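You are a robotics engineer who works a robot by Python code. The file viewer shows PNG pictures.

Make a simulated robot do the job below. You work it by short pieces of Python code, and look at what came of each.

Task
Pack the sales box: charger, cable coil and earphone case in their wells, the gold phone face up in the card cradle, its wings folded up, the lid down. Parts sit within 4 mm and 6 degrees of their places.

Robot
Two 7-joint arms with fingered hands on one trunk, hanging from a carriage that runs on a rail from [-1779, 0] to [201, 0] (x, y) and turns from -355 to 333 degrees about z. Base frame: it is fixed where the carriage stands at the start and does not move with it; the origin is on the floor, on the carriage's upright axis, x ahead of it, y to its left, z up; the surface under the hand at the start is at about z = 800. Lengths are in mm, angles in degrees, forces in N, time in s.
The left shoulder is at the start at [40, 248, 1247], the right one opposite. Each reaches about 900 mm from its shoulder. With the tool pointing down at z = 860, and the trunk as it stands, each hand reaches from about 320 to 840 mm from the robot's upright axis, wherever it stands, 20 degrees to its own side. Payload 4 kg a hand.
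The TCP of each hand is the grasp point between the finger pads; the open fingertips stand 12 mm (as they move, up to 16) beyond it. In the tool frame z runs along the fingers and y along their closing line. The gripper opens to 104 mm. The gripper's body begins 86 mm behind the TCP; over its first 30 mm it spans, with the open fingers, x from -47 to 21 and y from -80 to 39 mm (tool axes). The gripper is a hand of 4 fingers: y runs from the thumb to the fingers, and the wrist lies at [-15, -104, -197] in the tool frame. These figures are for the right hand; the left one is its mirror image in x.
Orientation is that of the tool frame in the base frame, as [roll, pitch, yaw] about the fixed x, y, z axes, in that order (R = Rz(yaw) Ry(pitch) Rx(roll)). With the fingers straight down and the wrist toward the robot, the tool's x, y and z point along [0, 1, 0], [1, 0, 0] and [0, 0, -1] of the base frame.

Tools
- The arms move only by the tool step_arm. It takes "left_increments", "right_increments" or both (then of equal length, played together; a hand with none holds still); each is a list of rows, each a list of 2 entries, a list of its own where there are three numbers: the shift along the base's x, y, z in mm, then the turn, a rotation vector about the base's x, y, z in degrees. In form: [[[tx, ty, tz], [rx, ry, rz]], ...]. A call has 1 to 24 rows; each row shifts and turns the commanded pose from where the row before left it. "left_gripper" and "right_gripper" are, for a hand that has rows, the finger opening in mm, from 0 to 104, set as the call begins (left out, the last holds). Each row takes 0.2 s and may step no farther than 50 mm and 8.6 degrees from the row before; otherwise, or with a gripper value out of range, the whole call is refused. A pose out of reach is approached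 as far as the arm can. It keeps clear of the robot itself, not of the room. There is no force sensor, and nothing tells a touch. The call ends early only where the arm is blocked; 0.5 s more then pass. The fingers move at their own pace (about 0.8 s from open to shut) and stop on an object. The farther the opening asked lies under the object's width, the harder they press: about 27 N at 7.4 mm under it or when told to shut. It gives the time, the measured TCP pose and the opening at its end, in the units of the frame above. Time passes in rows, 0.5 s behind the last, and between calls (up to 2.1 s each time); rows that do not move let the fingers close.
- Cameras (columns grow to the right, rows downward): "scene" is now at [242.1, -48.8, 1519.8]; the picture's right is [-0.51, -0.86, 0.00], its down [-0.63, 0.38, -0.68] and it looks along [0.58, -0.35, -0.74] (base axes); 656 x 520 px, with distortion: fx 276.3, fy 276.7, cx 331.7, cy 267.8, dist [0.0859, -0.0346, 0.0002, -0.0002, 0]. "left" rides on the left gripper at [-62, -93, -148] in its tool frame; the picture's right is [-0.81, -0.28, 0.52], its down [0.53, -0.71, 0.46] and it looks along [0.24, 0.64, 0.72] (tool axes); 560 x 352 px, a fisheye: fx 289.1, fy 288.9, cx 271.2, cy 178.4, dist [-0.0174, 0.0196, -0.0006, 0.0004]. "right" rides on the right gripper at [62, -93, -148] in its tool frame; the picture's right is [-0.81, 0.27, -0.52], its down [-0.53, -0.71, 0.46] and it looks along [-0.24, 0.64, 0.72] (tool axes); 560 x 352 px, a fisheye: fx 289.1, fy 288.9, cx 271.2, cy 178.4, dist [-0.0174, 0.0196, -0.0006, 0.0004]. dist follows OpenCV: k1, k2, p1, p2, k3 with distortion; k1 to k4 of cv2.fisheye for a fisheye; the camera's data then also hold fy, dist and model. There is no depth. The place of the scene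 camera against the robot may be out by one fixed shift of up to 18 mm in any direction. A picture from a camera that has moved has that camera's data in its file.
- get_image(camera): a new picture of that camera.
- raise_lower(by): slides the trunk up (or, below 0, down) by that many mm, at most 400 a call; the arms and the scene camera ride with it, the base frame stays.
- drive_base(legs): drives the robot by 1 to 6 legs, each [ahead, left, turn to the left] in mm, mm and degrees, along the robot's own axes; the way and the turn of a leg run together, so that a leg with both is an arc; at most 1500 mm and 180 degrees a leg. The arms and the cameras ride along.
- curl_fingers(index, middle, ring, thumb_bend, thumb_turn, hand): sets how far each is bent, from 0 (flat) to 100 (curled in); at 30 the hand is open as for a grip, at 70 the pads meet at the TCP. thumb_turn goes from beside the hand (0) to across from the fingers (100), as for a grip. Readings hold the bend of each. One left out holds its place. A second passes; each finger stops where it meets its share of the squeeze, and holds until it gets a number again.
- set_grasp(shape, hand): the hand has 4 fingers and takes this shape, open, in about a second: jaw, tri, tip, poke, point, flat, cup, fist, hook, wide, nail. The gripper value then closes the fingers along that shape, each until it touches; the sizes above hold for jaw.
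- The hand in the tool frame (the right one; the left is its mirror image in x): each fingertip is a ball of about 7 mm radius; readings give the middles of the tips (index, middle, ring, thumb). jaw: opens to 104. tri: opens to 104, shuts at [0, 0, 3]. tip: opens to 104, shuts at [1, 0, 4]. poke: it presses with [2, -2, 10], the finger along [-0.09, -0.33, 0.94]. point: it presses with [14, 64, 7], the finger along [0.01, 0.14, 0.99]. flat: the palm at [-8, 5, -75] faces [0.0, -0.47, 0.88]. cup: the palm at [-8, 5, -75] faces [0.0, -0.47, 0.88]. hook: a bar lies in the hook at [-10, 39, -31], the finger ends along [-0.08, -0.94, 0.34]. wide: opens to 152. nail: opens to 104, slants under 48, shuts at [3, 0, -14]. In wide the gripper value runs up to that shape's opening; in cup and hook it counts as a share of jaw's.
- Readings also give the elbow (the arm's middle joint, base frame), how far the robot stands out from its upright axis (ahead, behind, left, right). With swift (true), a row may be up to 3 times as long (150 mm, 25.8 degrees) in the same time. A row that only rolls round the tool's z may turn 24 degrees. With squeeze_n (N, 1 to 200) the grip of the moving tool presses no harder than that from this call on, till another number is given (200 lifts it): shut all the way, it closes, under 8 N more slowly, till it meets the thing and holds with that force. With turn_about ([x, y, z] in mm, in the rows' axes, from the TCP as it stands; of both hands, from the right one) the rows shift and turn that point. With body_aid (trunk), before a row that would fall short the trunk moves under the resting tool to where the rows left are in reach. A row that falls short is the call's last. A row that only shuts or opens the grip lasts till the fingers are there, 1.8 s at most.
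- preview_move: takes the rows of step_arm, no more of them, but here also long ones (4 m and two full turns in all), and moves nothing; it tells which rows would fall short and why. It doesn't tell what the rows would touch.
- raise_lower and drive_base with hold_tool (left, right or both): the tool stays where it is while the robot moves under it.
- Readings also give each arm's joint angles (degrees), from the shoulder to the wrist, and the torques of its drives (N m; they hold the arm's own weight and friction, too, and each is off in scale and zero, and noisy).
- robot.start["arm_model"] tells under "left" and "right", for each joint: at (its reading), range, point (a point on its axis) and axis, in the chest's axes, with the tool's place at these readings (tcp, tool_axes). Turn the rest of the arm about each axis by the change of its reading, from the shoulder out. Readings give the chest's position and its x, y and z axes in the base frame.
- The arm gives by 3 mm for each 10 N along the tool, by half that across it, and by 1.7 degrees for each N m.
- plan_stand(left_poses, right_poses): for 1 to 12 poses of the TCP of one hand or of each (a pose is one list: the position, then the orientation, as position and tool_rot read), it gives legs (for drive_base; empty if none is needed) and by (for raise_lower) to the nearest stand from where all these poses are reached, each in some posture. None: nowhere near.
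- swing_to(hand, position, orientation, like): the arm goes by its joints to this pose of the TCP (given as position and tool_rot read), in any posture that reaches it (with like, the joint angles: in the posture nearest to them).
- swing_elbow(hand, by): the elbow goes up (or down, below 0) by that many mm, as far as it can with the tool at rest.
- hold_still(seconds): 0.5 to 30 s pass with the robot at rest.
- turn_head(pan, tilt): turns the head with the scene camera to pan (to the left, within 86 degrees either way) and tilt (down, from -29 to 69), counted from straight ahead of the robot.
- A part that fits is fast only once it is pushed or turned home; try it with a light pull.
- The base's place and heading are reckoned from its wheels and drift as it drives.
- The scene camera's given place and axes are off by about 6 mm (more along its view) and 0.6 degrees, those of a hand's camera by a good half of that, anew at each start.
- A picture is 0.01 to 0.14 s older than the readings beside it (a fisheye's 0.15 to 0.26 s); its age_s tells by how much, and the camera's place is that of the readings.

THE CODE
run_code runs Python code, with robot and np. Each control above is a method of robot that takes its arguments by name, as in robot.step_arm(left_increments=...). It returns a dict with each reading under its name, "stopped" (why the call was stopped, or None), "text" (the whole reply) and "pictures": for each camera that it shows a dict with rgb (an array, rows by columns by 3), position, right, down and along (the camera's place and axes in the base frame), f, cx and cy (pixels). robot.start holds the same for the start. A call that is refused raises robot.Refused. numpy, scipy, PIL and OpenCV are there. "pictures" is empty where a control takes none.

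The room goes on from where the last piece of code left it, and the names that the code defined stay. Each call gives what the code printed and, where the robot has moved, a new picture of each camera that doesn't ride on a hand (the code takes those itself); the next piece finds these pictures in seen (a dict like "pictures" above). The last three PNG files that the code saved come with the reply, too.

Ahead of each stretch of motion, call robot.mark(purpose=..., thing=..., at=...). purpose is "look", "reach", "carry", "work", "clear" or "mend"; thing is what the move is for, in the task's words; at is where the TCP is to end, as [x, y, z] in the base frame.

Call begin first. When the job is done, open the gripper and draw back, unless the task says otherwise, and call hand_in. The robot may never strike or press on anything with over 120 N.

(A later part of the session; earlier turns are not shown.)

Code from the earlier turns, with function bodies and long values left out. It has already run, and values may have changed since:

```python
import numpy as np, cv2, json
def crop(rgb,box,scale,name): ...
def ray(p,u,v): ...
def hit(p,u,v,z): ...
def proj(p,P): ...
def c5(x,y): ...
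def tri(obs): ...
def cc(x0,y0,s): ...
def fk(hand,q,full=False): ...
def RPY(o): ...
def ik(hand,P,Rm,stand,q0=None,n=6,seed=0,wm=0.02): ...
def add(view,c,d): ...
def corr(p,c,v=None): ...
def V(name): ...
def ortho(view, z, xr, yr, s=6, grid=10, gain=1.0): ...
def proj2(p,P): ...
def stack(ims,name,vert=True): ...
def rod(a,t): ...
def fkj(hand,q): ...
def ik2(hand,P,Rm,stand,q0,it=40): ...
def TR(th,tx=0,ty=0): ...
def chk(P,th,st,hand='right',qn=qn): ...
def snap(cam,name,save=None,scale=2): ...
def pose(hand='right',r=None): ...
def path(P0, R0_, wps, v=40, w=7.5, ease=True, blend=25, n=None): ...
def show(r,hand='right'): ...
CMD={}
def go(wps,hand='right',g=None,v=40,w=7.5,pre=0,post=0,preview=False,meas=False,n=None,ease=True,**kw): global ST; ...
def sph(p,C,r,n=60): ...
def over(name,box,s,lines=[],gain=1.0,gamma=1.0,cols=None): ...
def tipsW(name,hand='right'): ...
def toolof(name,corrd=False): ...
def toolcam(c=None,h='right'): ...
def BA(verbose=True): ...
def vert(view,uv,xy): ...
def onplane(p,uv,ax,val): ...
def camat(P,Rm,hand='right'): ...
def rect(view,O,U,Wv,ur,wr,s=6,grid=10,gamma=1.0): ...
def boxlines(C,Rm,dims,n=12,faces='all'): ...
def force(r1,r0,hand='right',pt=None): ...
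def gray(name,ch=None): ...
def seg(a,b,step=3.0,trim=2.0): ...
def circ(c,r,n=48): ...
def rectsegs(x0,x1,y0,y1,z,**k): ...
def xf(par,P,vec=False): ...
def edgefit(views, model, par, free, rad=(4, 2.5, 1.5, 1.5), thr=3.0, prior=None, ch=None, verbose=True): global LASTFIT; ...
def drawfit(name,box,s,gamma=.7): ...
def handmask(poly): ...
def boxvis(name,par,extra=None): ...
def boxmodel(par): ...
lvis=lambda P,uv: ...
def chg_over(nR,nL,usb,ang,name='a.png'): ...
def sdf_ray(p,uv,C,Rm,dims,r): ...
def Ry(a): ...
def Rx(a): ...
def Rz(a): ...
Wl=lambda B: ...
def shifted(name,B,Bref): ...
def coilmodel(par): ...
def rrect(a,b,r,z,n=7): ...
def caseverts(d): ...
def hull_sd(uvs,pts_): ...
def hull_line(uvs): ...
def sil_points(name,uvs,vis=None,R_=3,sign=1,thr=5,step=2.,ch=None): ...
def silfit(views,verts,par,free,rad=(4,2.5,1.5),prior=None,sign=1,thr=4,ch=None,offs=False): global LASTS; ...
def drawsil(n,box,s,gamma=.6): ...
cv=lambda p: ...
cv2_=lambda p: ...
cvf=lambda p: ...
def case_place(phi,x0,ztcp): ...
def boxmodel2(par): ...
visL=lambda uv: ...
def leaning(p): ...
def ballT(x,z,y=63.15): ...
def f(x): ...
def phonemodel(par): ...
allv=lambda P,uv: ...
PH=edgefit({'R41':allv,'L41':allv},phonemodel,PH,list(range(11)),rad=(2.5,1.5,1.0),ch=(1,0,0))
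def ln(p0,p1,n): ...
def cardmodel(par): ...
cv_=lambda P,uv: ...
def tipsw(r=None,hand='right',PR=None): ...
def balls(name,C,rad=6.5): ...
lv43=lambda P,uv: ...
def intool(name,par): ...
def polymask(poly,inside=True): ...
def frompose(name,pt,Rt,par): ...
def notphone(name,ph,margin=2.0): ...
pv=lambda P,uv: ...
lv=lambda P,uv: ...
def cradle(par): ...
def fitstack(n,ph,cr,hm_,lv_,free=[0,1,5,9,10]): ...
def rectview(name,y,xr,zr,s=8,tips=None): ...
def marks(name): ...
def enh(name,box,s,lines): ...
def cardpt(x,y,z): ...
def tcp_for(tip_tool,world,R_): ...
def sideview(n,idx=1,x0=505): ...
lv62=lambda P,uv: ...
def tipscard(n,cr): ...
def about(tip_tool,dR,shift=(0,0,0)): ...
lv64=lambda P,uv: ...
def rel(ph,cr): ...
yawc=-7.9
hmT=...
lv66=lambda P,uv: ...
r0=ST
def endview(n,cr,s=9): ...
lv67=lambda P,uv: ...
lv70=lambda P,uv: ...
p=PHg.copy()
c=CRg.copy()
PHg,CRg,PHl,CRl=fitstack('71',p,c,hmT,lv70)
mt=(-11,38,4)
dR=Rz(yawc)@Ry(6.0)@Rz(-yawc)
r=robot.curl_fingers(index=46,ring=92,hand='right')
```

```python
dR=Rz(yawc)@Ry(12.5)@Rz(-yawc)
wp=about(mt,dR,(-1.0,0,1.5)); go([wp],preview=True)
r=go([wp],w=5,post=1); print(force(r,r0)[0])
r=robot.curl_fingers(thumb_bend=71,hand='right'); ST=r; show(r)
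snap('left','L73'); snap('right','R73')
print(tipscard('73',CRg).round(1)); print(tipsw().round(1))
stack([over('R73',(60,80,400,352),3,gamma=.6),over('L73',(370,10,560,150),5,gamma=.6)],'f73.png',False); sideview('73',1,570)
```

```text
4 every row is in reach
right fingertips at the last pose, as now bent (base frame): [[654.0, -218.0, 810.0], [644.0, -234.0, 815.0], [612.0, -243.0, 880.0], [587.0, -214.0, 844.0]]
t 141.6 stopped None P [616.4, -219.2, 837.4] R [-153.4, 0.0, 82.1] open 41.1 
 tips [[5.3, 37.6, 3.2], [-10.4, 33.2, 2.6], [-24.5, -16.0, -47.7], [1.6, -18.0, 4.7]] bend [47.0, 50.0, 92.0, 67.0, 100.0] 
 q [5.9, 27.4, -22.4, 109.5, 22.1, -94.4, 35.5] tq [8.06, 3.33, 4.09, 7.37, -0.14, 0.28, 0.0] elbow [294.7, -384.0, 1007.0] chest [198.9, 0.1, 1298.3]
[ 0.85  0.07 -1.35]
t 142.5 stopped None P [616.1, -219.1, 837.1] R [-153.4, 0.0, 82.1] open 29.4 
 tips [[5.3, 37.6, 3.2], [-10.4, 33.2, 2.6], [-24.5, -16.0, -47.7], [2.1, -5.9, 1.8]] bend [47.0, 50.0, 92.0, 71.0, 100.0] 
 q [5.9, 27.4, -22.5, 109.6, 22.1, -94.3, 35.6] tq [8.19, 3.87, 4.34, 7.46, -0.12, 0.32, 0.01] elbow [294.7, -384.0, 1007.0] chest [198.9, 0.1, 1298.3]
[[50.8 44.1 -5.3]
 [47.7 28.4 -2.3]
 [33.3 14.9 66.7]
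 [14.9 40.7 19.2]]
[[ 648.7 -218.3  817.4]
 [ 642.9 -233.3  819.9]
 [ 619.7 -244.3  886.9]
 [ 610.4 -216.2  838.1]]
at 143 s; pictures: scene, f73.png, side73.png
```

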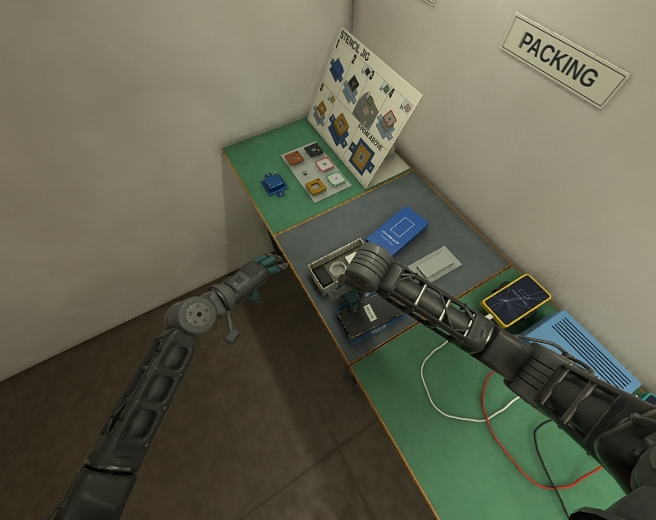

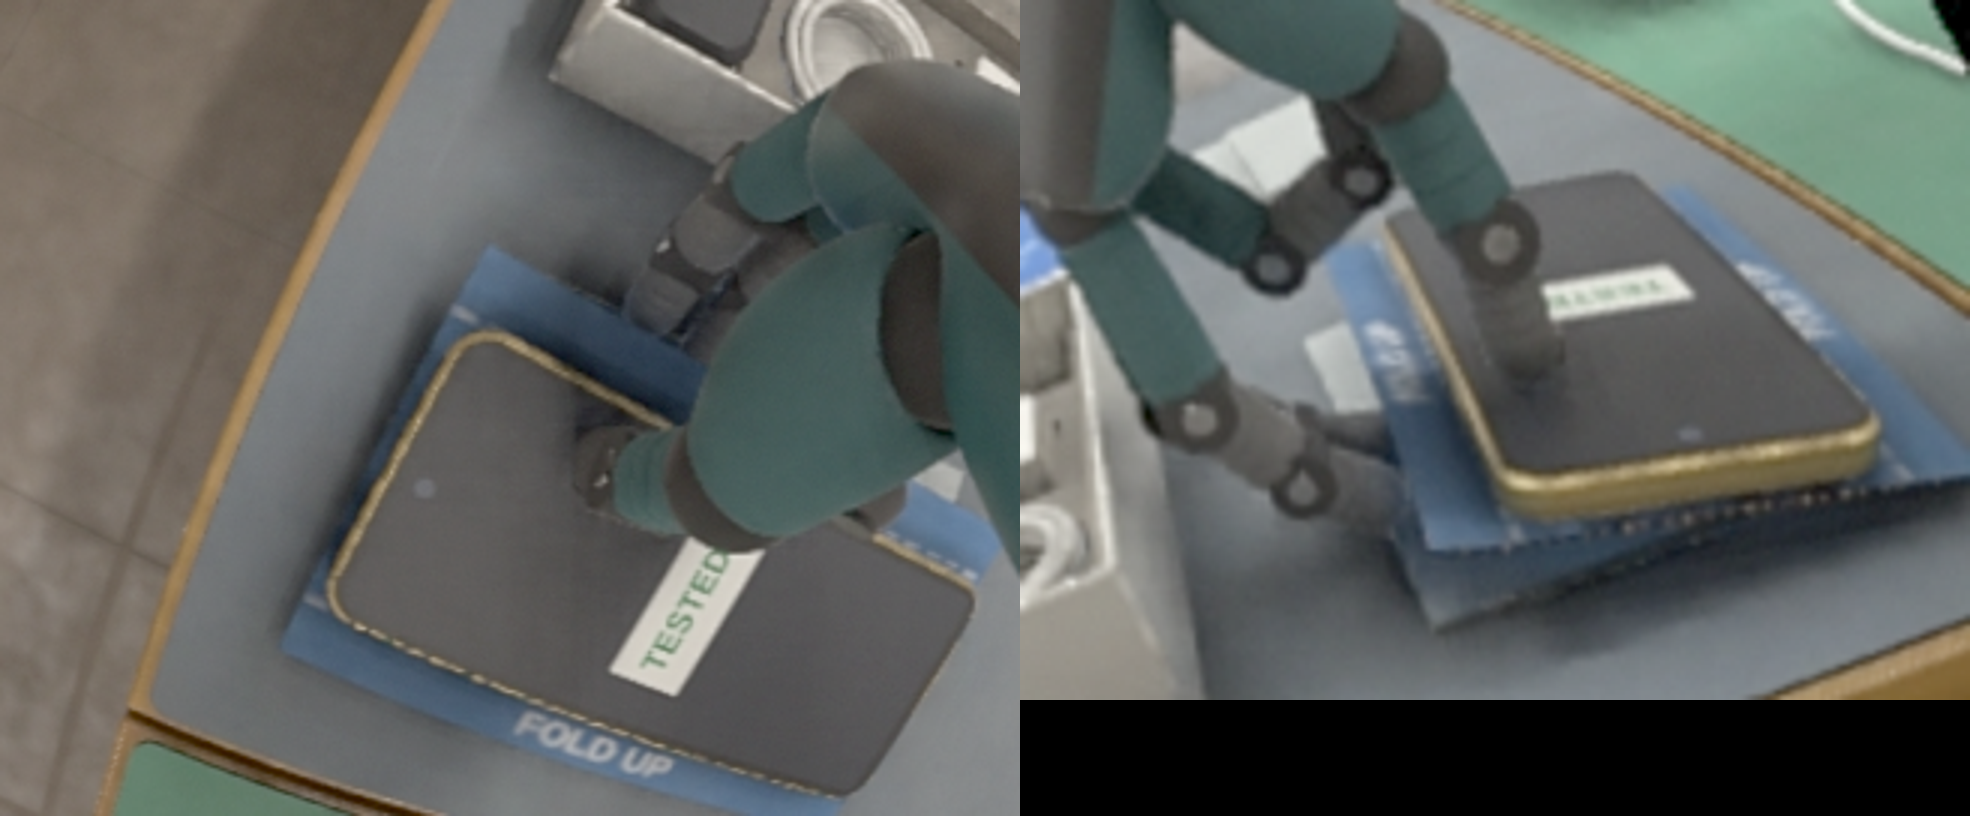

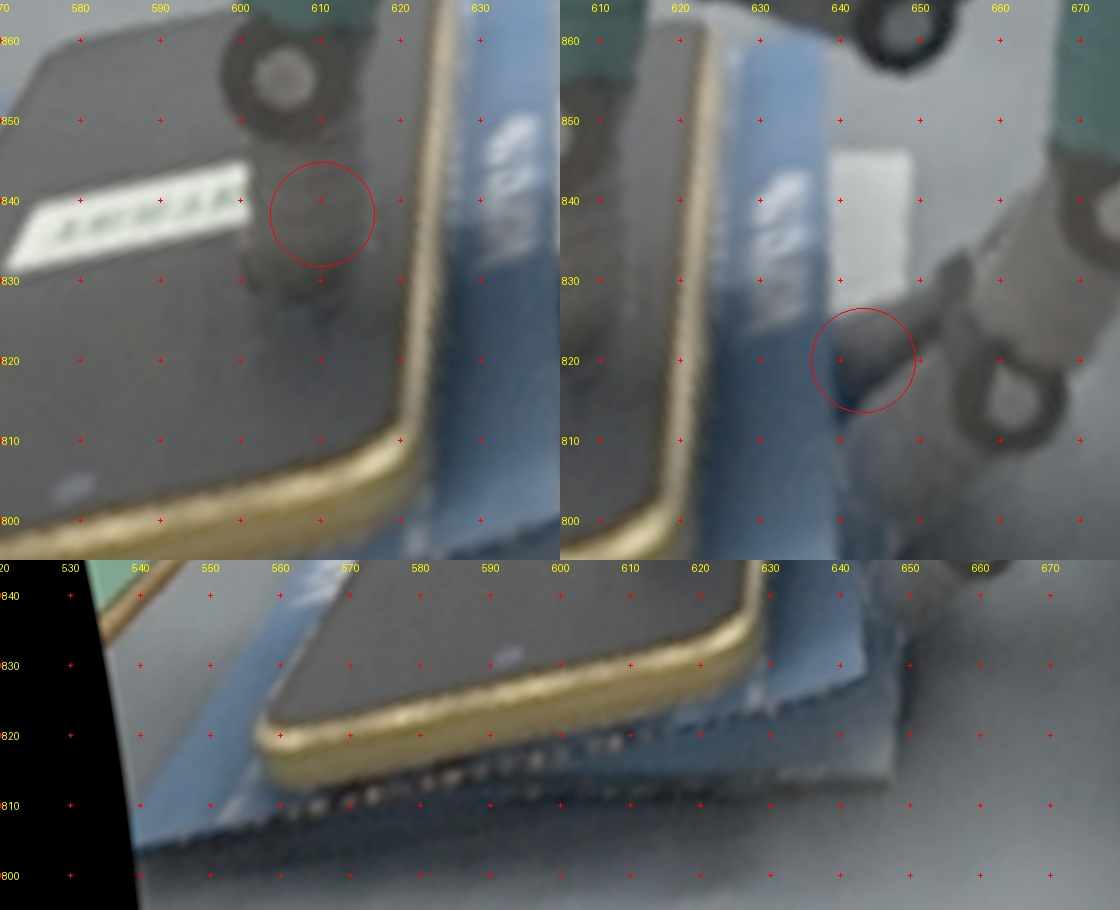

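```python
hmT=handmask([(248,245),(252,218),(282,218),(290,200),(265,185),(268,165),(290,135),(335,95),(560,95),(560,352),(440,352),(400,262),(350,262),(330,258),(300,268),(255,255)])
lv73=lambda P,uv:~((uv[:,0]>455)&(uv[:,0]<482)&(uv[:,1]<88))&(uv[:,0]>430)&~((uv[:,0]<450)&(uv[:,1]<50))
p=PHg.copy(); p[:6]=[583,-253,824,0,-9,-4]; c=CRg.copy(); c[10]=5; c[9]=-3
p=edgefit({'R73':lambda P,uv:hmT(uv)},phonemodel,p,[0,1,2,3,4,5],rad=(14,10,7,5),ch=(1,0,0))
PHg,CRg,PHl,CRl=fitstack('73',p,c,hmT,lv73); print(tipscard('73',CRg).round(1)); print(rel(PHg,CRg),rel(PHl,CRl))
endview('73',CRl,9).save('end73.png')
```

```text
fit [ 581.45 -255.42  824.38    0.33  -10.33   -4.68   71.65  159.62   43.89   19.42    3.19] n [116] med 0.11
fit [ 581.45 -255.41  824.41    0.36  -10.37   -4.68   71.65  159.62   43.89   19.42    3.19] n [116] med 0.1
fit [ 582.36 -255.65  815.88    0.36  -10.37   -3.89   40.     14.4   170.     -3.95    0.86] n [87] med 0.1
fit [ 583.08 -255.03  822.82    0.53   -9.84   -4.83   71.65  159.62   43.89   19.42    3.19] n [107] med 0.1
fit [ 583.82 -254.45  814.93    0.53   -9.84   -4.05   40.     14.4   170.     -6.14    5.74] n [115] med 0.1
tool [ 613.25 -220.02  835.42]
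[[ 59.8  40.7 -11.5]
 [ 55.6  25.3  -8. ]
 [ 45.9  13.2  62.1]
 [ 25.8  40.3  16. ]]
(array([0.6, 0.2, 8.6]), np.float64(-0.8)) (array([ 0.7, -0.6,  7.9]), np.float64(-0.8))
at 143 s; pictures: fit73.png, end73.png
```

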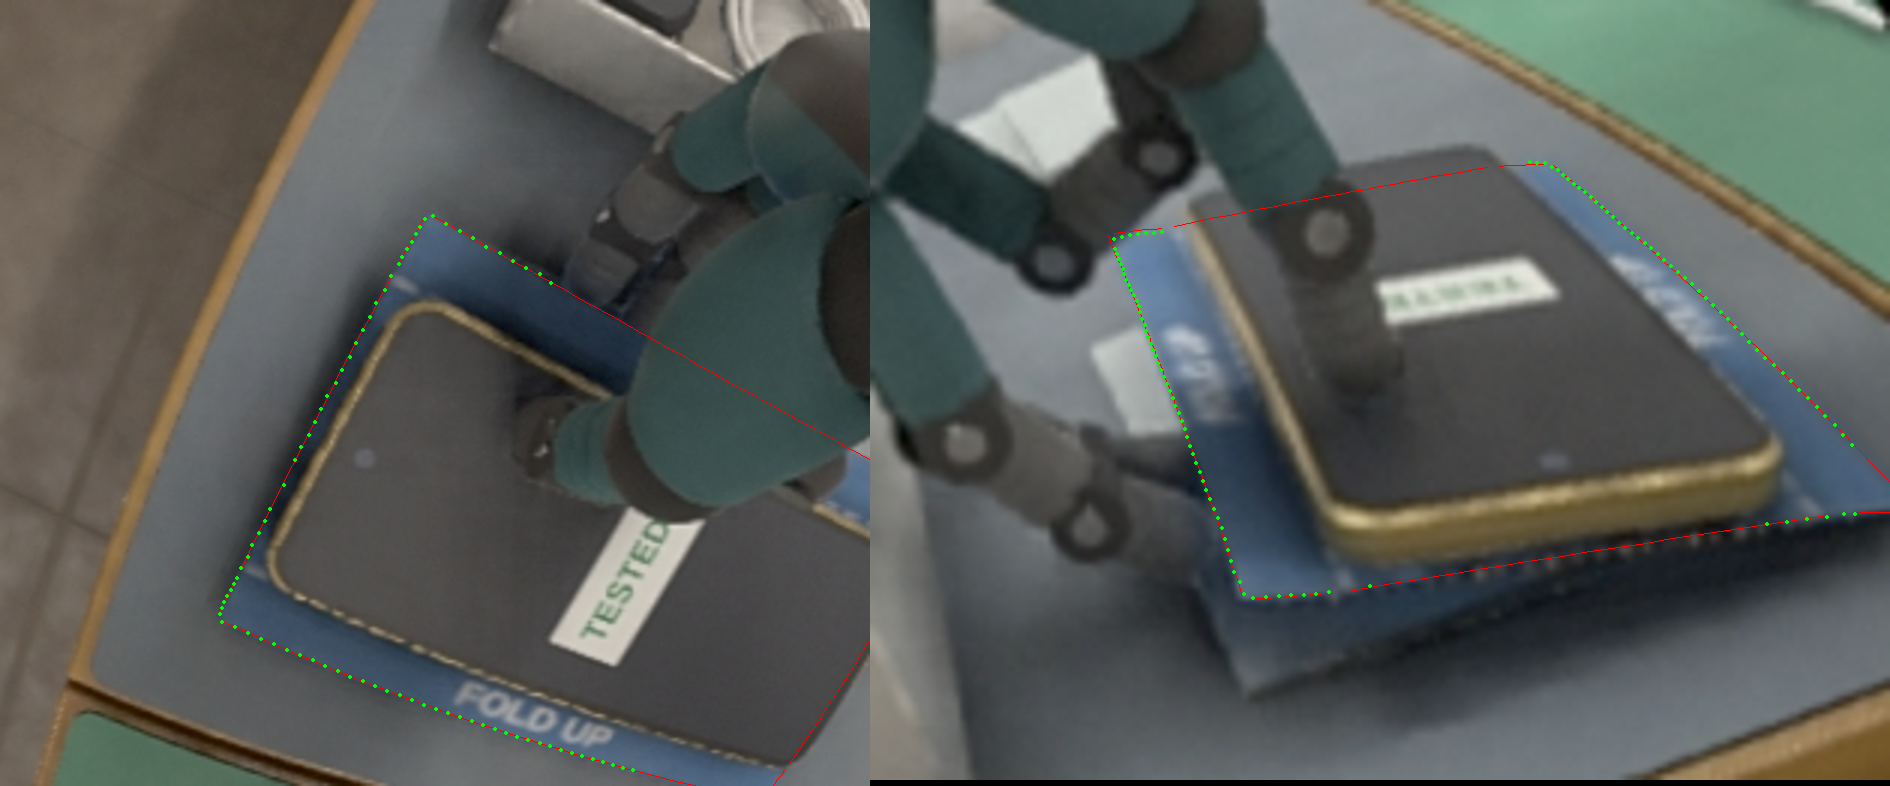

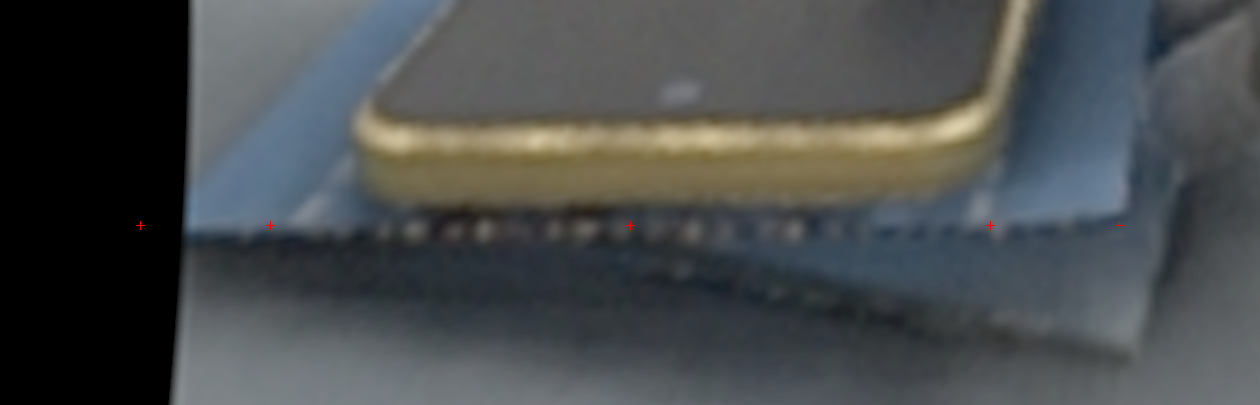

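```python
robot.mark(purpose='work',thing='far wing of the card cradle',at=[617,-218,824])
yawc=-4.0; r0=ST
P,R_=CMD['right']
r=go([(P+[0.5,0,-3.5],R_)],n=2); print(force(r,r0)[0])
r=robot.curl_fingers(index=55,middle=55,hand='right'); ST=r; show(r); print(force(r,r0)[0])
snap('left','L74'); snap('right','R74')
c=CRg.copy(); c[10]=25
PHg,CRg,PHl,CRl=fitstack('74',PHg,c,hmT,lv73); print(tipscard('74',CRg).round(1)); print(rel(PHg,CRg),rel(PHl,CRl))
endview('74',CRl,9).save('end74.png')
```

```text
t 143.2 stopped None P [614.1, -218.6, 832.0] R [-153.4, 0.0, 82.1] open 29.4 
 tips [[5.3, 37.6, 3.2], [-10.4, 33.2, 2.6], [-24.5, -16.0, -47.7], [2.1, -5.9, 1.8]] bend [47.0, 50.0, 92.0, 71.0, 100.0] 
 q [5.8, 27.3, -22.6, 109.1, 21.9, -93.8, 35.5] tq [7.87, 3.04, 4.22, 7.35, -0.13, 0.35, -0.02] elbow [293.3, -388.8, 1006.5] chest [198.9, 0.1, 1298.3]
[-0.05 -0.39  0.67]
t 144.5 stopped None P [613.8, -218.5, 832.2] R [-153.3, 0.0, 82.1] open 11.8 
 tips [[6.2, 27.8, 4.1], [-11.2, 31.2, 1.9], [-24.5, -16.0, -47.7], [-0.5, 3.4, -1.8]] bend [53.0, 52.0, 92.0, 77.0, 100.0] 
 q [5.8, 27.3, -22.5, 109.1, 22.0, -93.9, 35.5] tq [8.29, 3.3, 4.07, 6.96, -0.35, 0.55, 0.0] elbow [293.3, -388.8, 1006.5] chest [198.6, 0.3, 1297.2]
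[-1.35 -0.09  1.84]
fit [ 581.55 -254.32  824.36    0.4    -7.59   -6.66   71.65  159.62   43.89   19.42    3.19] n [112] med 0.1
fit [ 581.43 -254.35  815.73    0.4    -7.59   -5.79   40.     14.4   170.     -8.04   16.47] n [94] med 0.1
fit [ 580.36 -254.35  821.98    0.63   -7.68   -6.72   71.65  159.62   43.89   19.42    3.19] n [105] med 0.1
fit [ 580.79 -253.37  814.03    0.63   -7.68   -5.88   40.     14.4   170.     -5.66   20.93] n [119] med 0.1
tool [ 615.01 -219.76  833.23]
[[52.7 43.2 -6.1]
 [56.2 25.7 -5.9]
 [45.  13.6 61.8]
 [35.8 37.3 12.7]]
(array([1.3, 0.1, 8.5]), np.float64(-0.9)) (array([ 0.7, -0.9,  7.9]), np.float64(-0.8))
at 144 s; pictures: scene, fit74.png, end74.png
```

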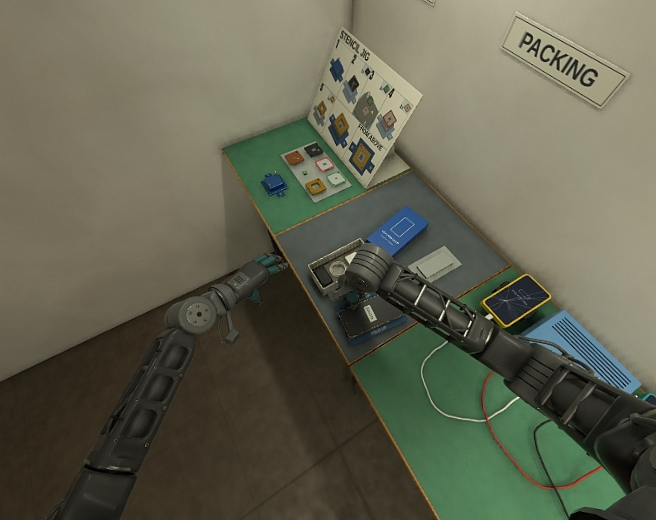

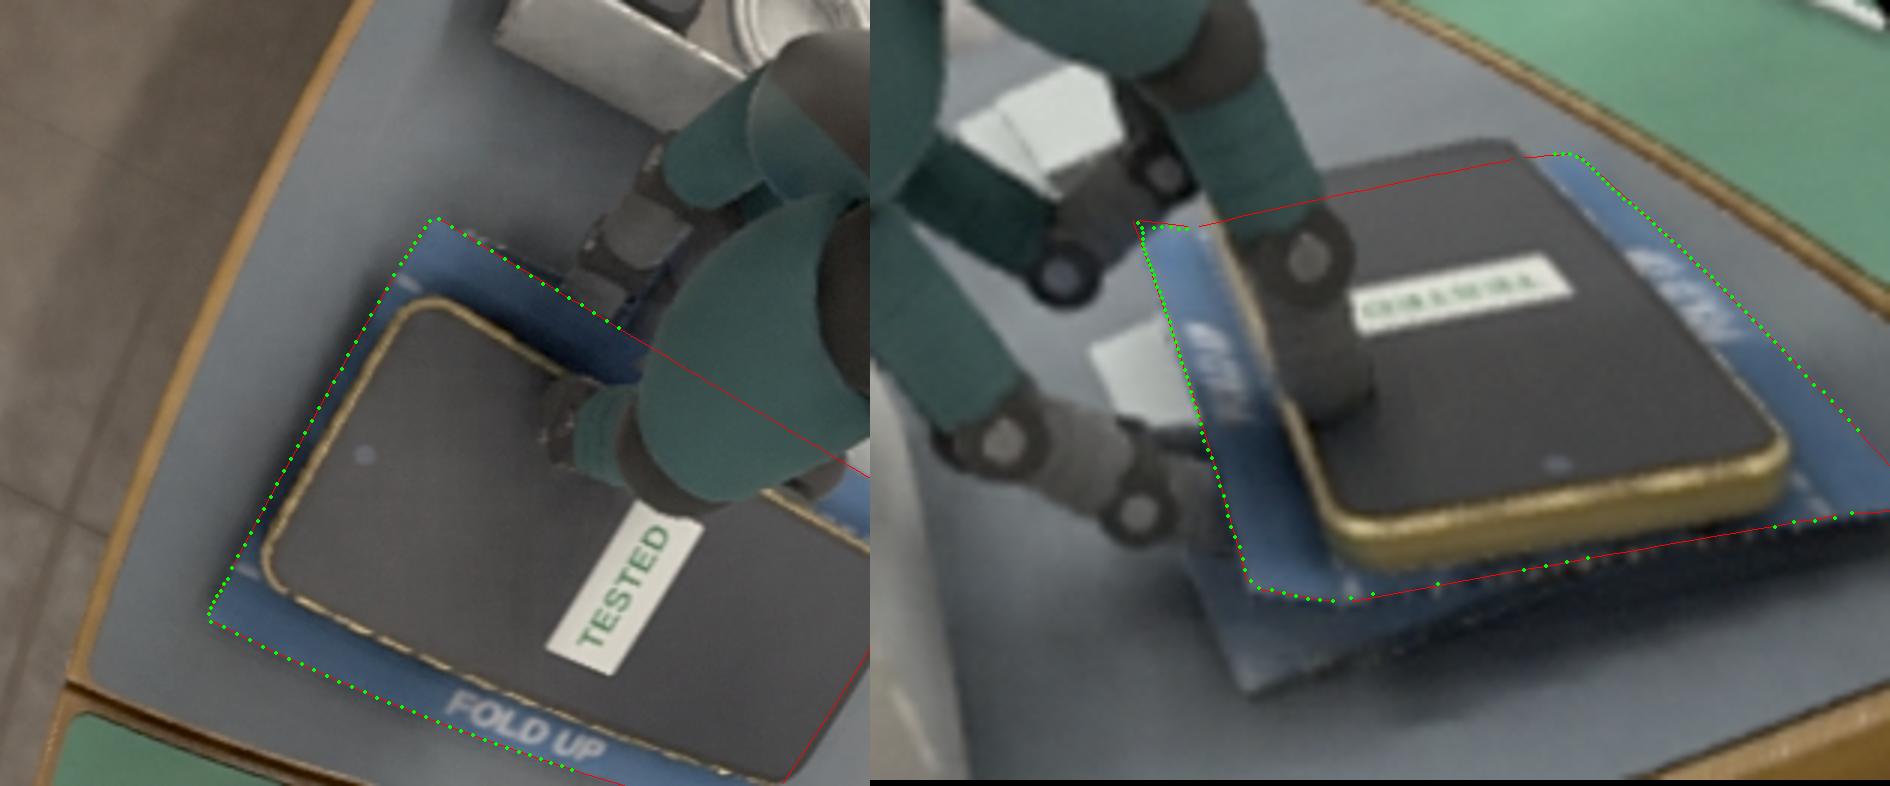

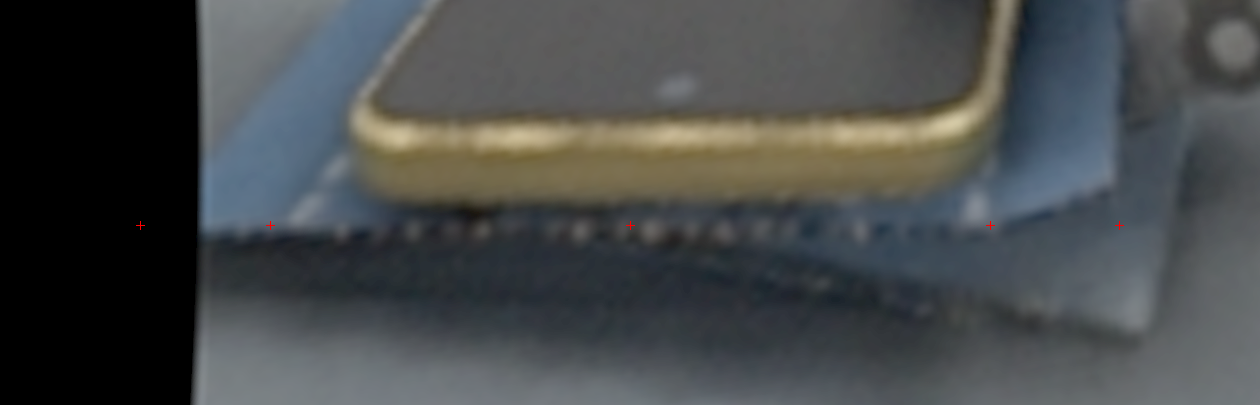

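```python
r=robot.curl_fingers(thumb_bend=66,hand='right'); ST=r; show(r); print(force(r,r0)[0])
snap('left','L75'); snap('right','R75')
PHg,CRg,PHl,CRl=fitstack('75',PHg,CRg,hmT,lv73); print(tipscard('75',CRg).round(1)); print(rel(PHg,CRg),rel(PHl,CRl))
endview('75',CRl,9).save('end75.png')
```

```text
t 145.7 stopped None P [614.0, -218.6, 832.0] R [-153.4, 0.0, 82.1] open 24.8 
 tips [[6.3, 26.0, 3.6], [-10.9, 26.7, 3.3], [-24.5, -16.0, -47.7], [-3.1, -13.0, 2.7]] bend [55.0, 55.0, 92.0, 67.0, 100.0] 
 q [5.8, 27.3, -22.6, 109.1, 21.9, -93.8, 35.5] tq [8.16, 3.73, 4.22, 7.43, -0.1, 0.31, -0.01] elbow [293.3, -388.8, 1006.5] chest [198.7, 0.3, 1297.2]
[ 0.1  -0.09  0.09]
fit [ 580.72 -251.06  823.63   -5.13   -1.53   -3.82   71.65  159.62   43.89   19.42    3.19] n [40] med 0.29
fit [ 543.86 -266.67  814.88   -5.13   -1.53  -20.27   40.     14.4   170.     77.67   16.47] n [4] med 0.11
fit [ 585.34 -232.93  834.52   -4.01  -10.94   -0.77   71.65  159.62   43.89   19.42    3.19] n [41] med 0.19
fit [ 544.61 -191.21  826.62   -4.01  -10.94    7.64   40.     14.4   170.    -70.71   16.36] n [1] med 0.0
tool [ 614.24 -218.69  831.98]
[[69.2 79.8  7.5]
 [73.6 63.3  5.9]
 [63.4 41.1 69.2]
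 [38.1 61.6 25.1]]
(array([29.4, 26.6, 10.4]), np.float64(16.5)) (array([ 35.7, -46.7,  -2.1]), np.float64(-8.4))
at 146 s; pictures: scene, fit75.png, end75.png
```

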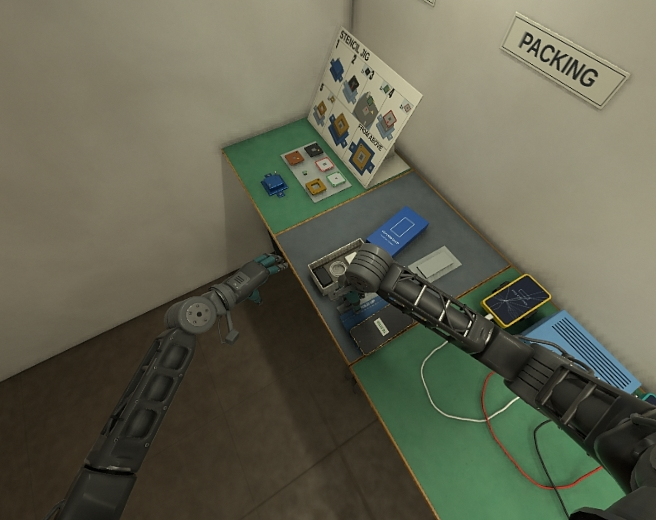

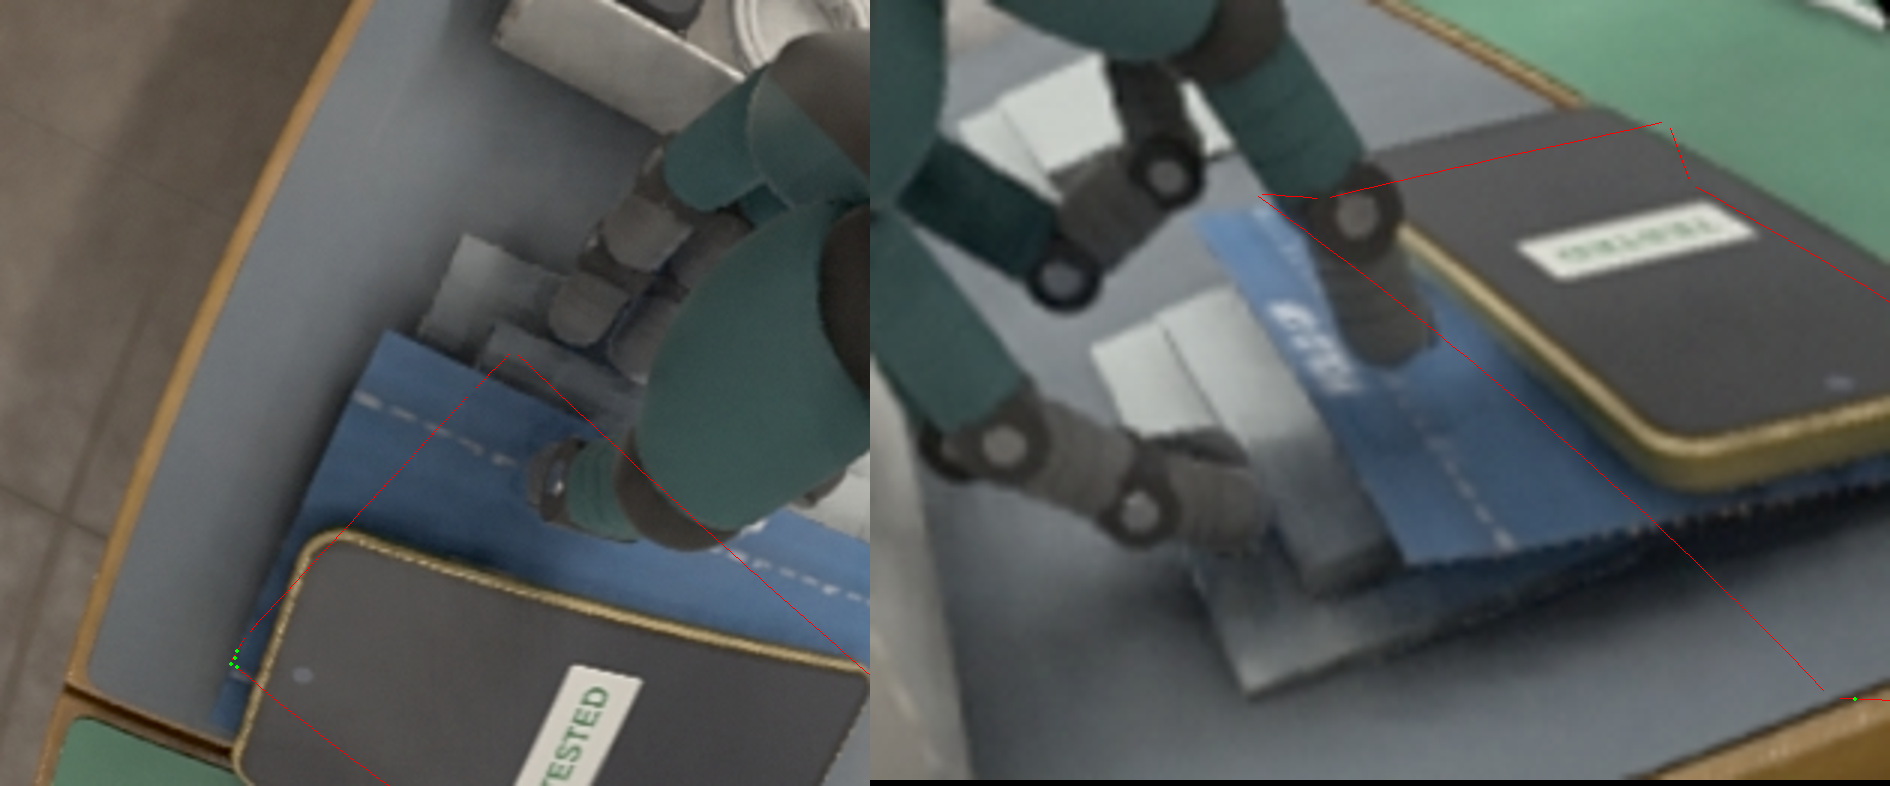

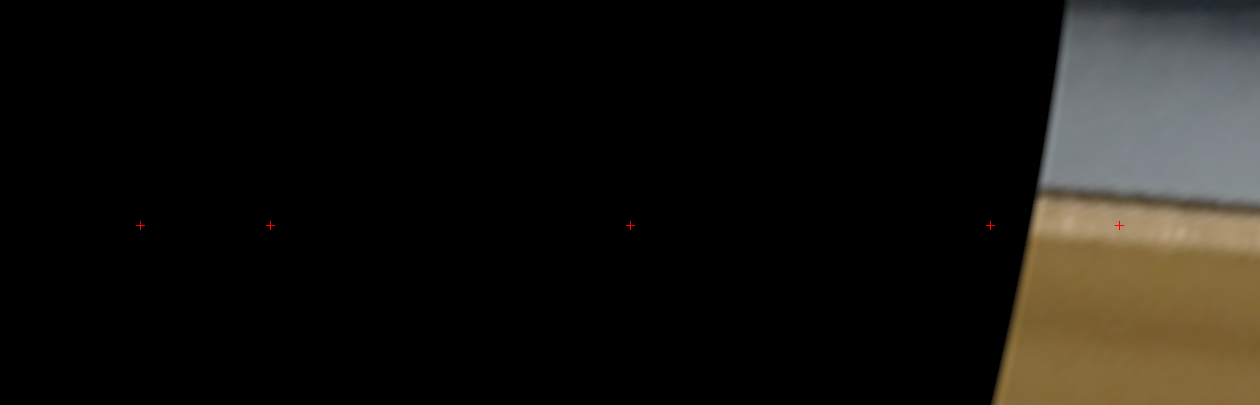

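```python
snap('right','R76','r76.png'); snap('left','L76','l76.png'); snap('scene','S76')
over('S76',(300,230,460,390),6,gamma=.7).save('s76.png')
```

```text
at 146 s; pictures: r76.png, l76.png, s76.png
```

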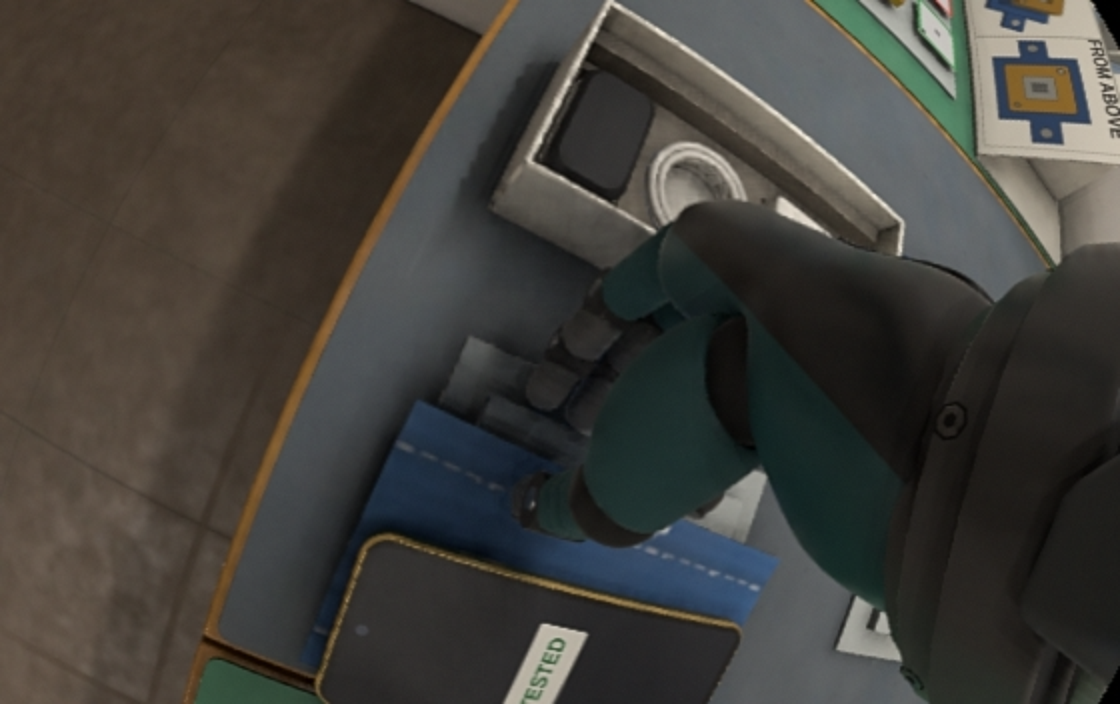

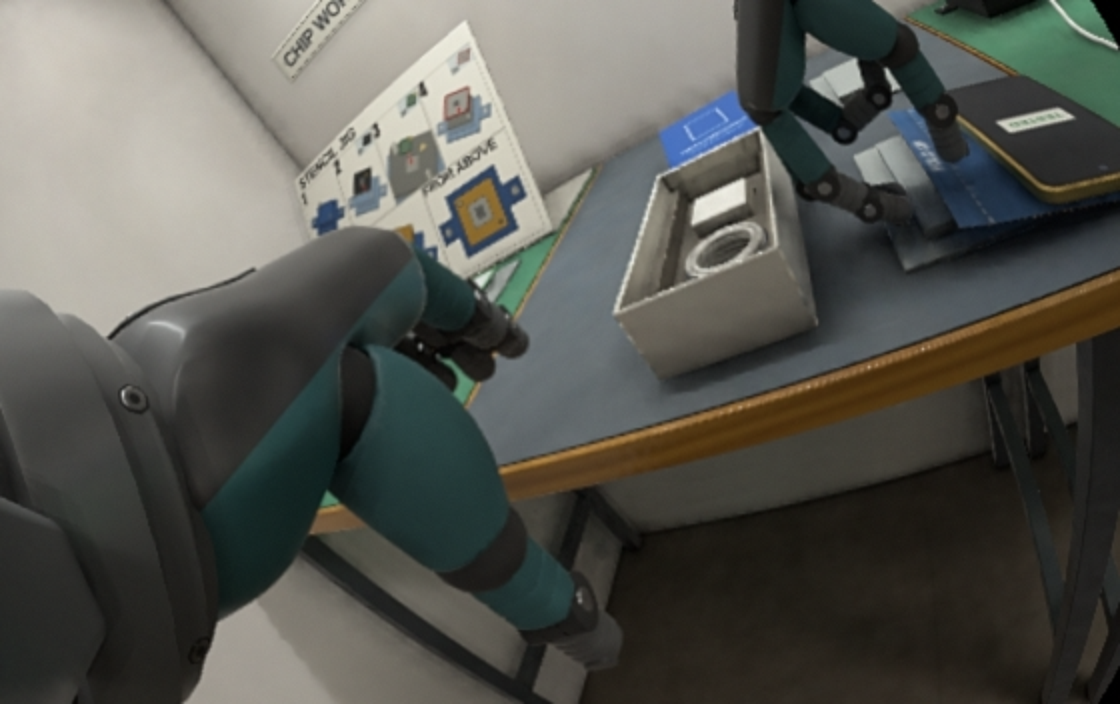

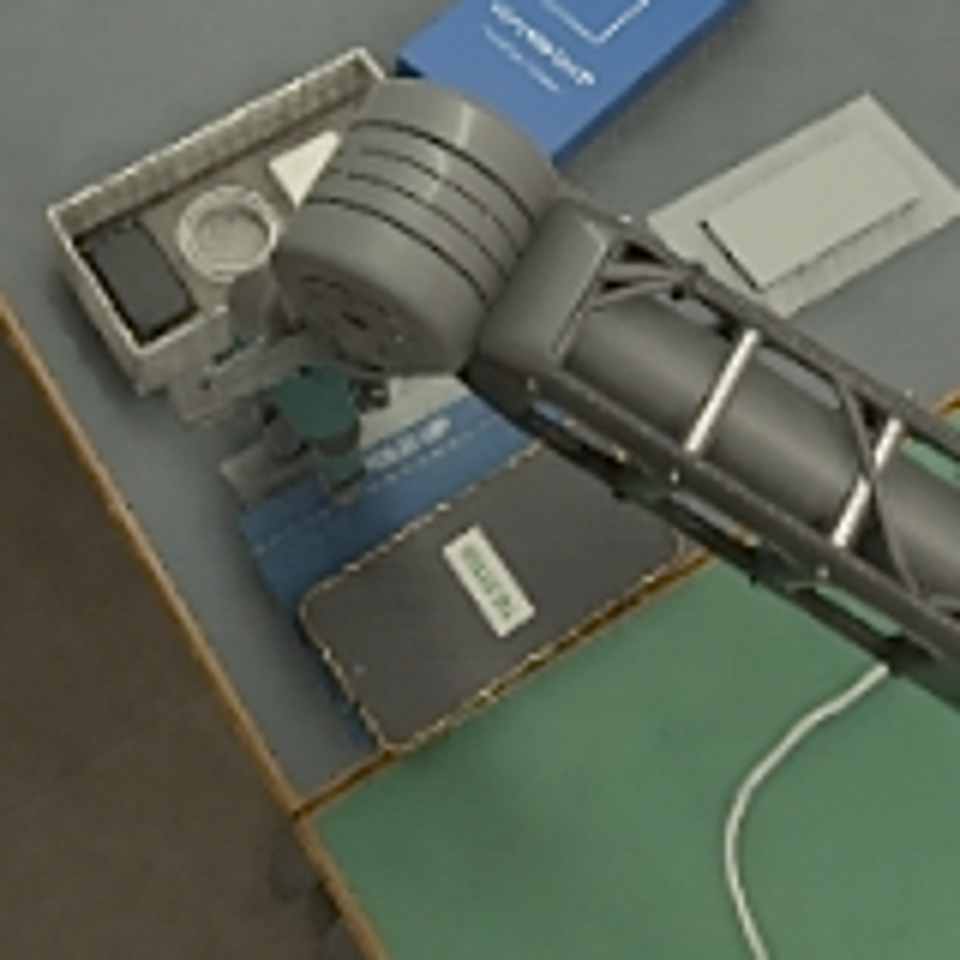

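```python
cS=cc(300,230,6); cR=cc(0,0,2)
VR=V('R76');VL=V('L76');VS=V('S76')
for k,o in {'hole':[(VR,cR(362,630)),(VL,cR(1103,167)),(VS,cS(357,668))],'lab++':[(VR,cR(541,623)),(VL,cR(1009,133)),(VS,cS(443,545))],'lab+-':[(VR,cR(587,632)),(VL,cR(996,120)),(VS,cS(473,527))],
 'far+y':[(VR,cR(419,401)),(VL,cR(959,229))],'far-y':[(VR,cR(777,561)),(VL,cR(890,112))],'dash+y':[(VR,cR(398,443)),(VL,cR(993,223))]}.items():
    X,res=tri(o); print(k,X.round(1),res.round(1))
```

```text
hole [ 535.  -187.9  815.3] [0.5 0.7 0.4]
lab++ [ 559.1 -247.8  818.5] [1.3 0.8 0.7]
lab+- [ 559.7 -264.5  820.5] [0.6 0.4 0.8]
far+y [ 616.4 -176.5  819.5] [0.8 0.8]
far-y [ 609.1 -346.1  818.9] [0.5 0.5]
dash+y [ 600.6 -175.8  816.7] [0.4 0.4]
at 146 s; pictures: none, as the robot has not moved
```

```python
hmT=handmask([(252,265),(256,236),(282,232),(290,215),(260,200),(265,170),(290,135),(335,95),(560,95),(560,352),(445,352),(400,280),(385,262),(330,262),(312,277),(262,272)])
lv76=lambda P,uv:~((uv[:,0]>455)&(uv[:,0]<486)&(uv[:,1]<84))&(uv[:,0]>430)
sv=lambda P,uv:~((uv[:,0]>385)&(uv[:,1]<322))
p=np.array(PH,float); p[:6]=[538,-259,816,0,-10,2.7]
PHg=edgefit({'R76':lambda P,uv:hmT(uv),'L76':lv76},phonemodel,p,[0,1,2,3,4,5],rad=(6,4,2.5,1.5,1),ch=(1,0,0)); f1=drawfit('R76',(130,180,420,352),4); f2=drawfit('L76',(420,20,560,140),6)
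npn=notphone('R76',PHg); npl=notphone('L76',PHg)
c=np.array([559,-259,810,0,-10,-2.5,40,14.4,170,0,0.])
CRg=edgefit({'R76':lambda P,uv:hmT(uv)&npn(uv),'L76':lambda P,uv:lv76(P,uv)&npl(uv)},cradle,c,[0,1,2,3,4,5,9,10],rad=(5,3,2,1.2),ch=(-1,0,1)); f3=drawfit('R76',(130,180,420,352),4); f4=drawfit('L76',(420,20,560,140),6)
stack([f1,f2],'a76.png',False); stack([f3,f4],'b76.png',False); endview('76',CRg,9).save('end76.png'); print(rel(PHg,CRg))
```

```text
fit [ 538.03 -260.46  815.87   -0.96  -10.08    2.8    71.65  159.62   43.89   19.42    3.19] n [88, 93] med 0.17
fit [ 559.86 -258.5   811.48   -0.07   -9.41   -1.75   40.     14.4   170.     29.95   -3.76] n [82, 71] med 0.16
(array([-20.8,  -2.6,   7.9]), np.float64(4.5))
at 146 s; pictures: a76.png, b76.png, end76.png
```

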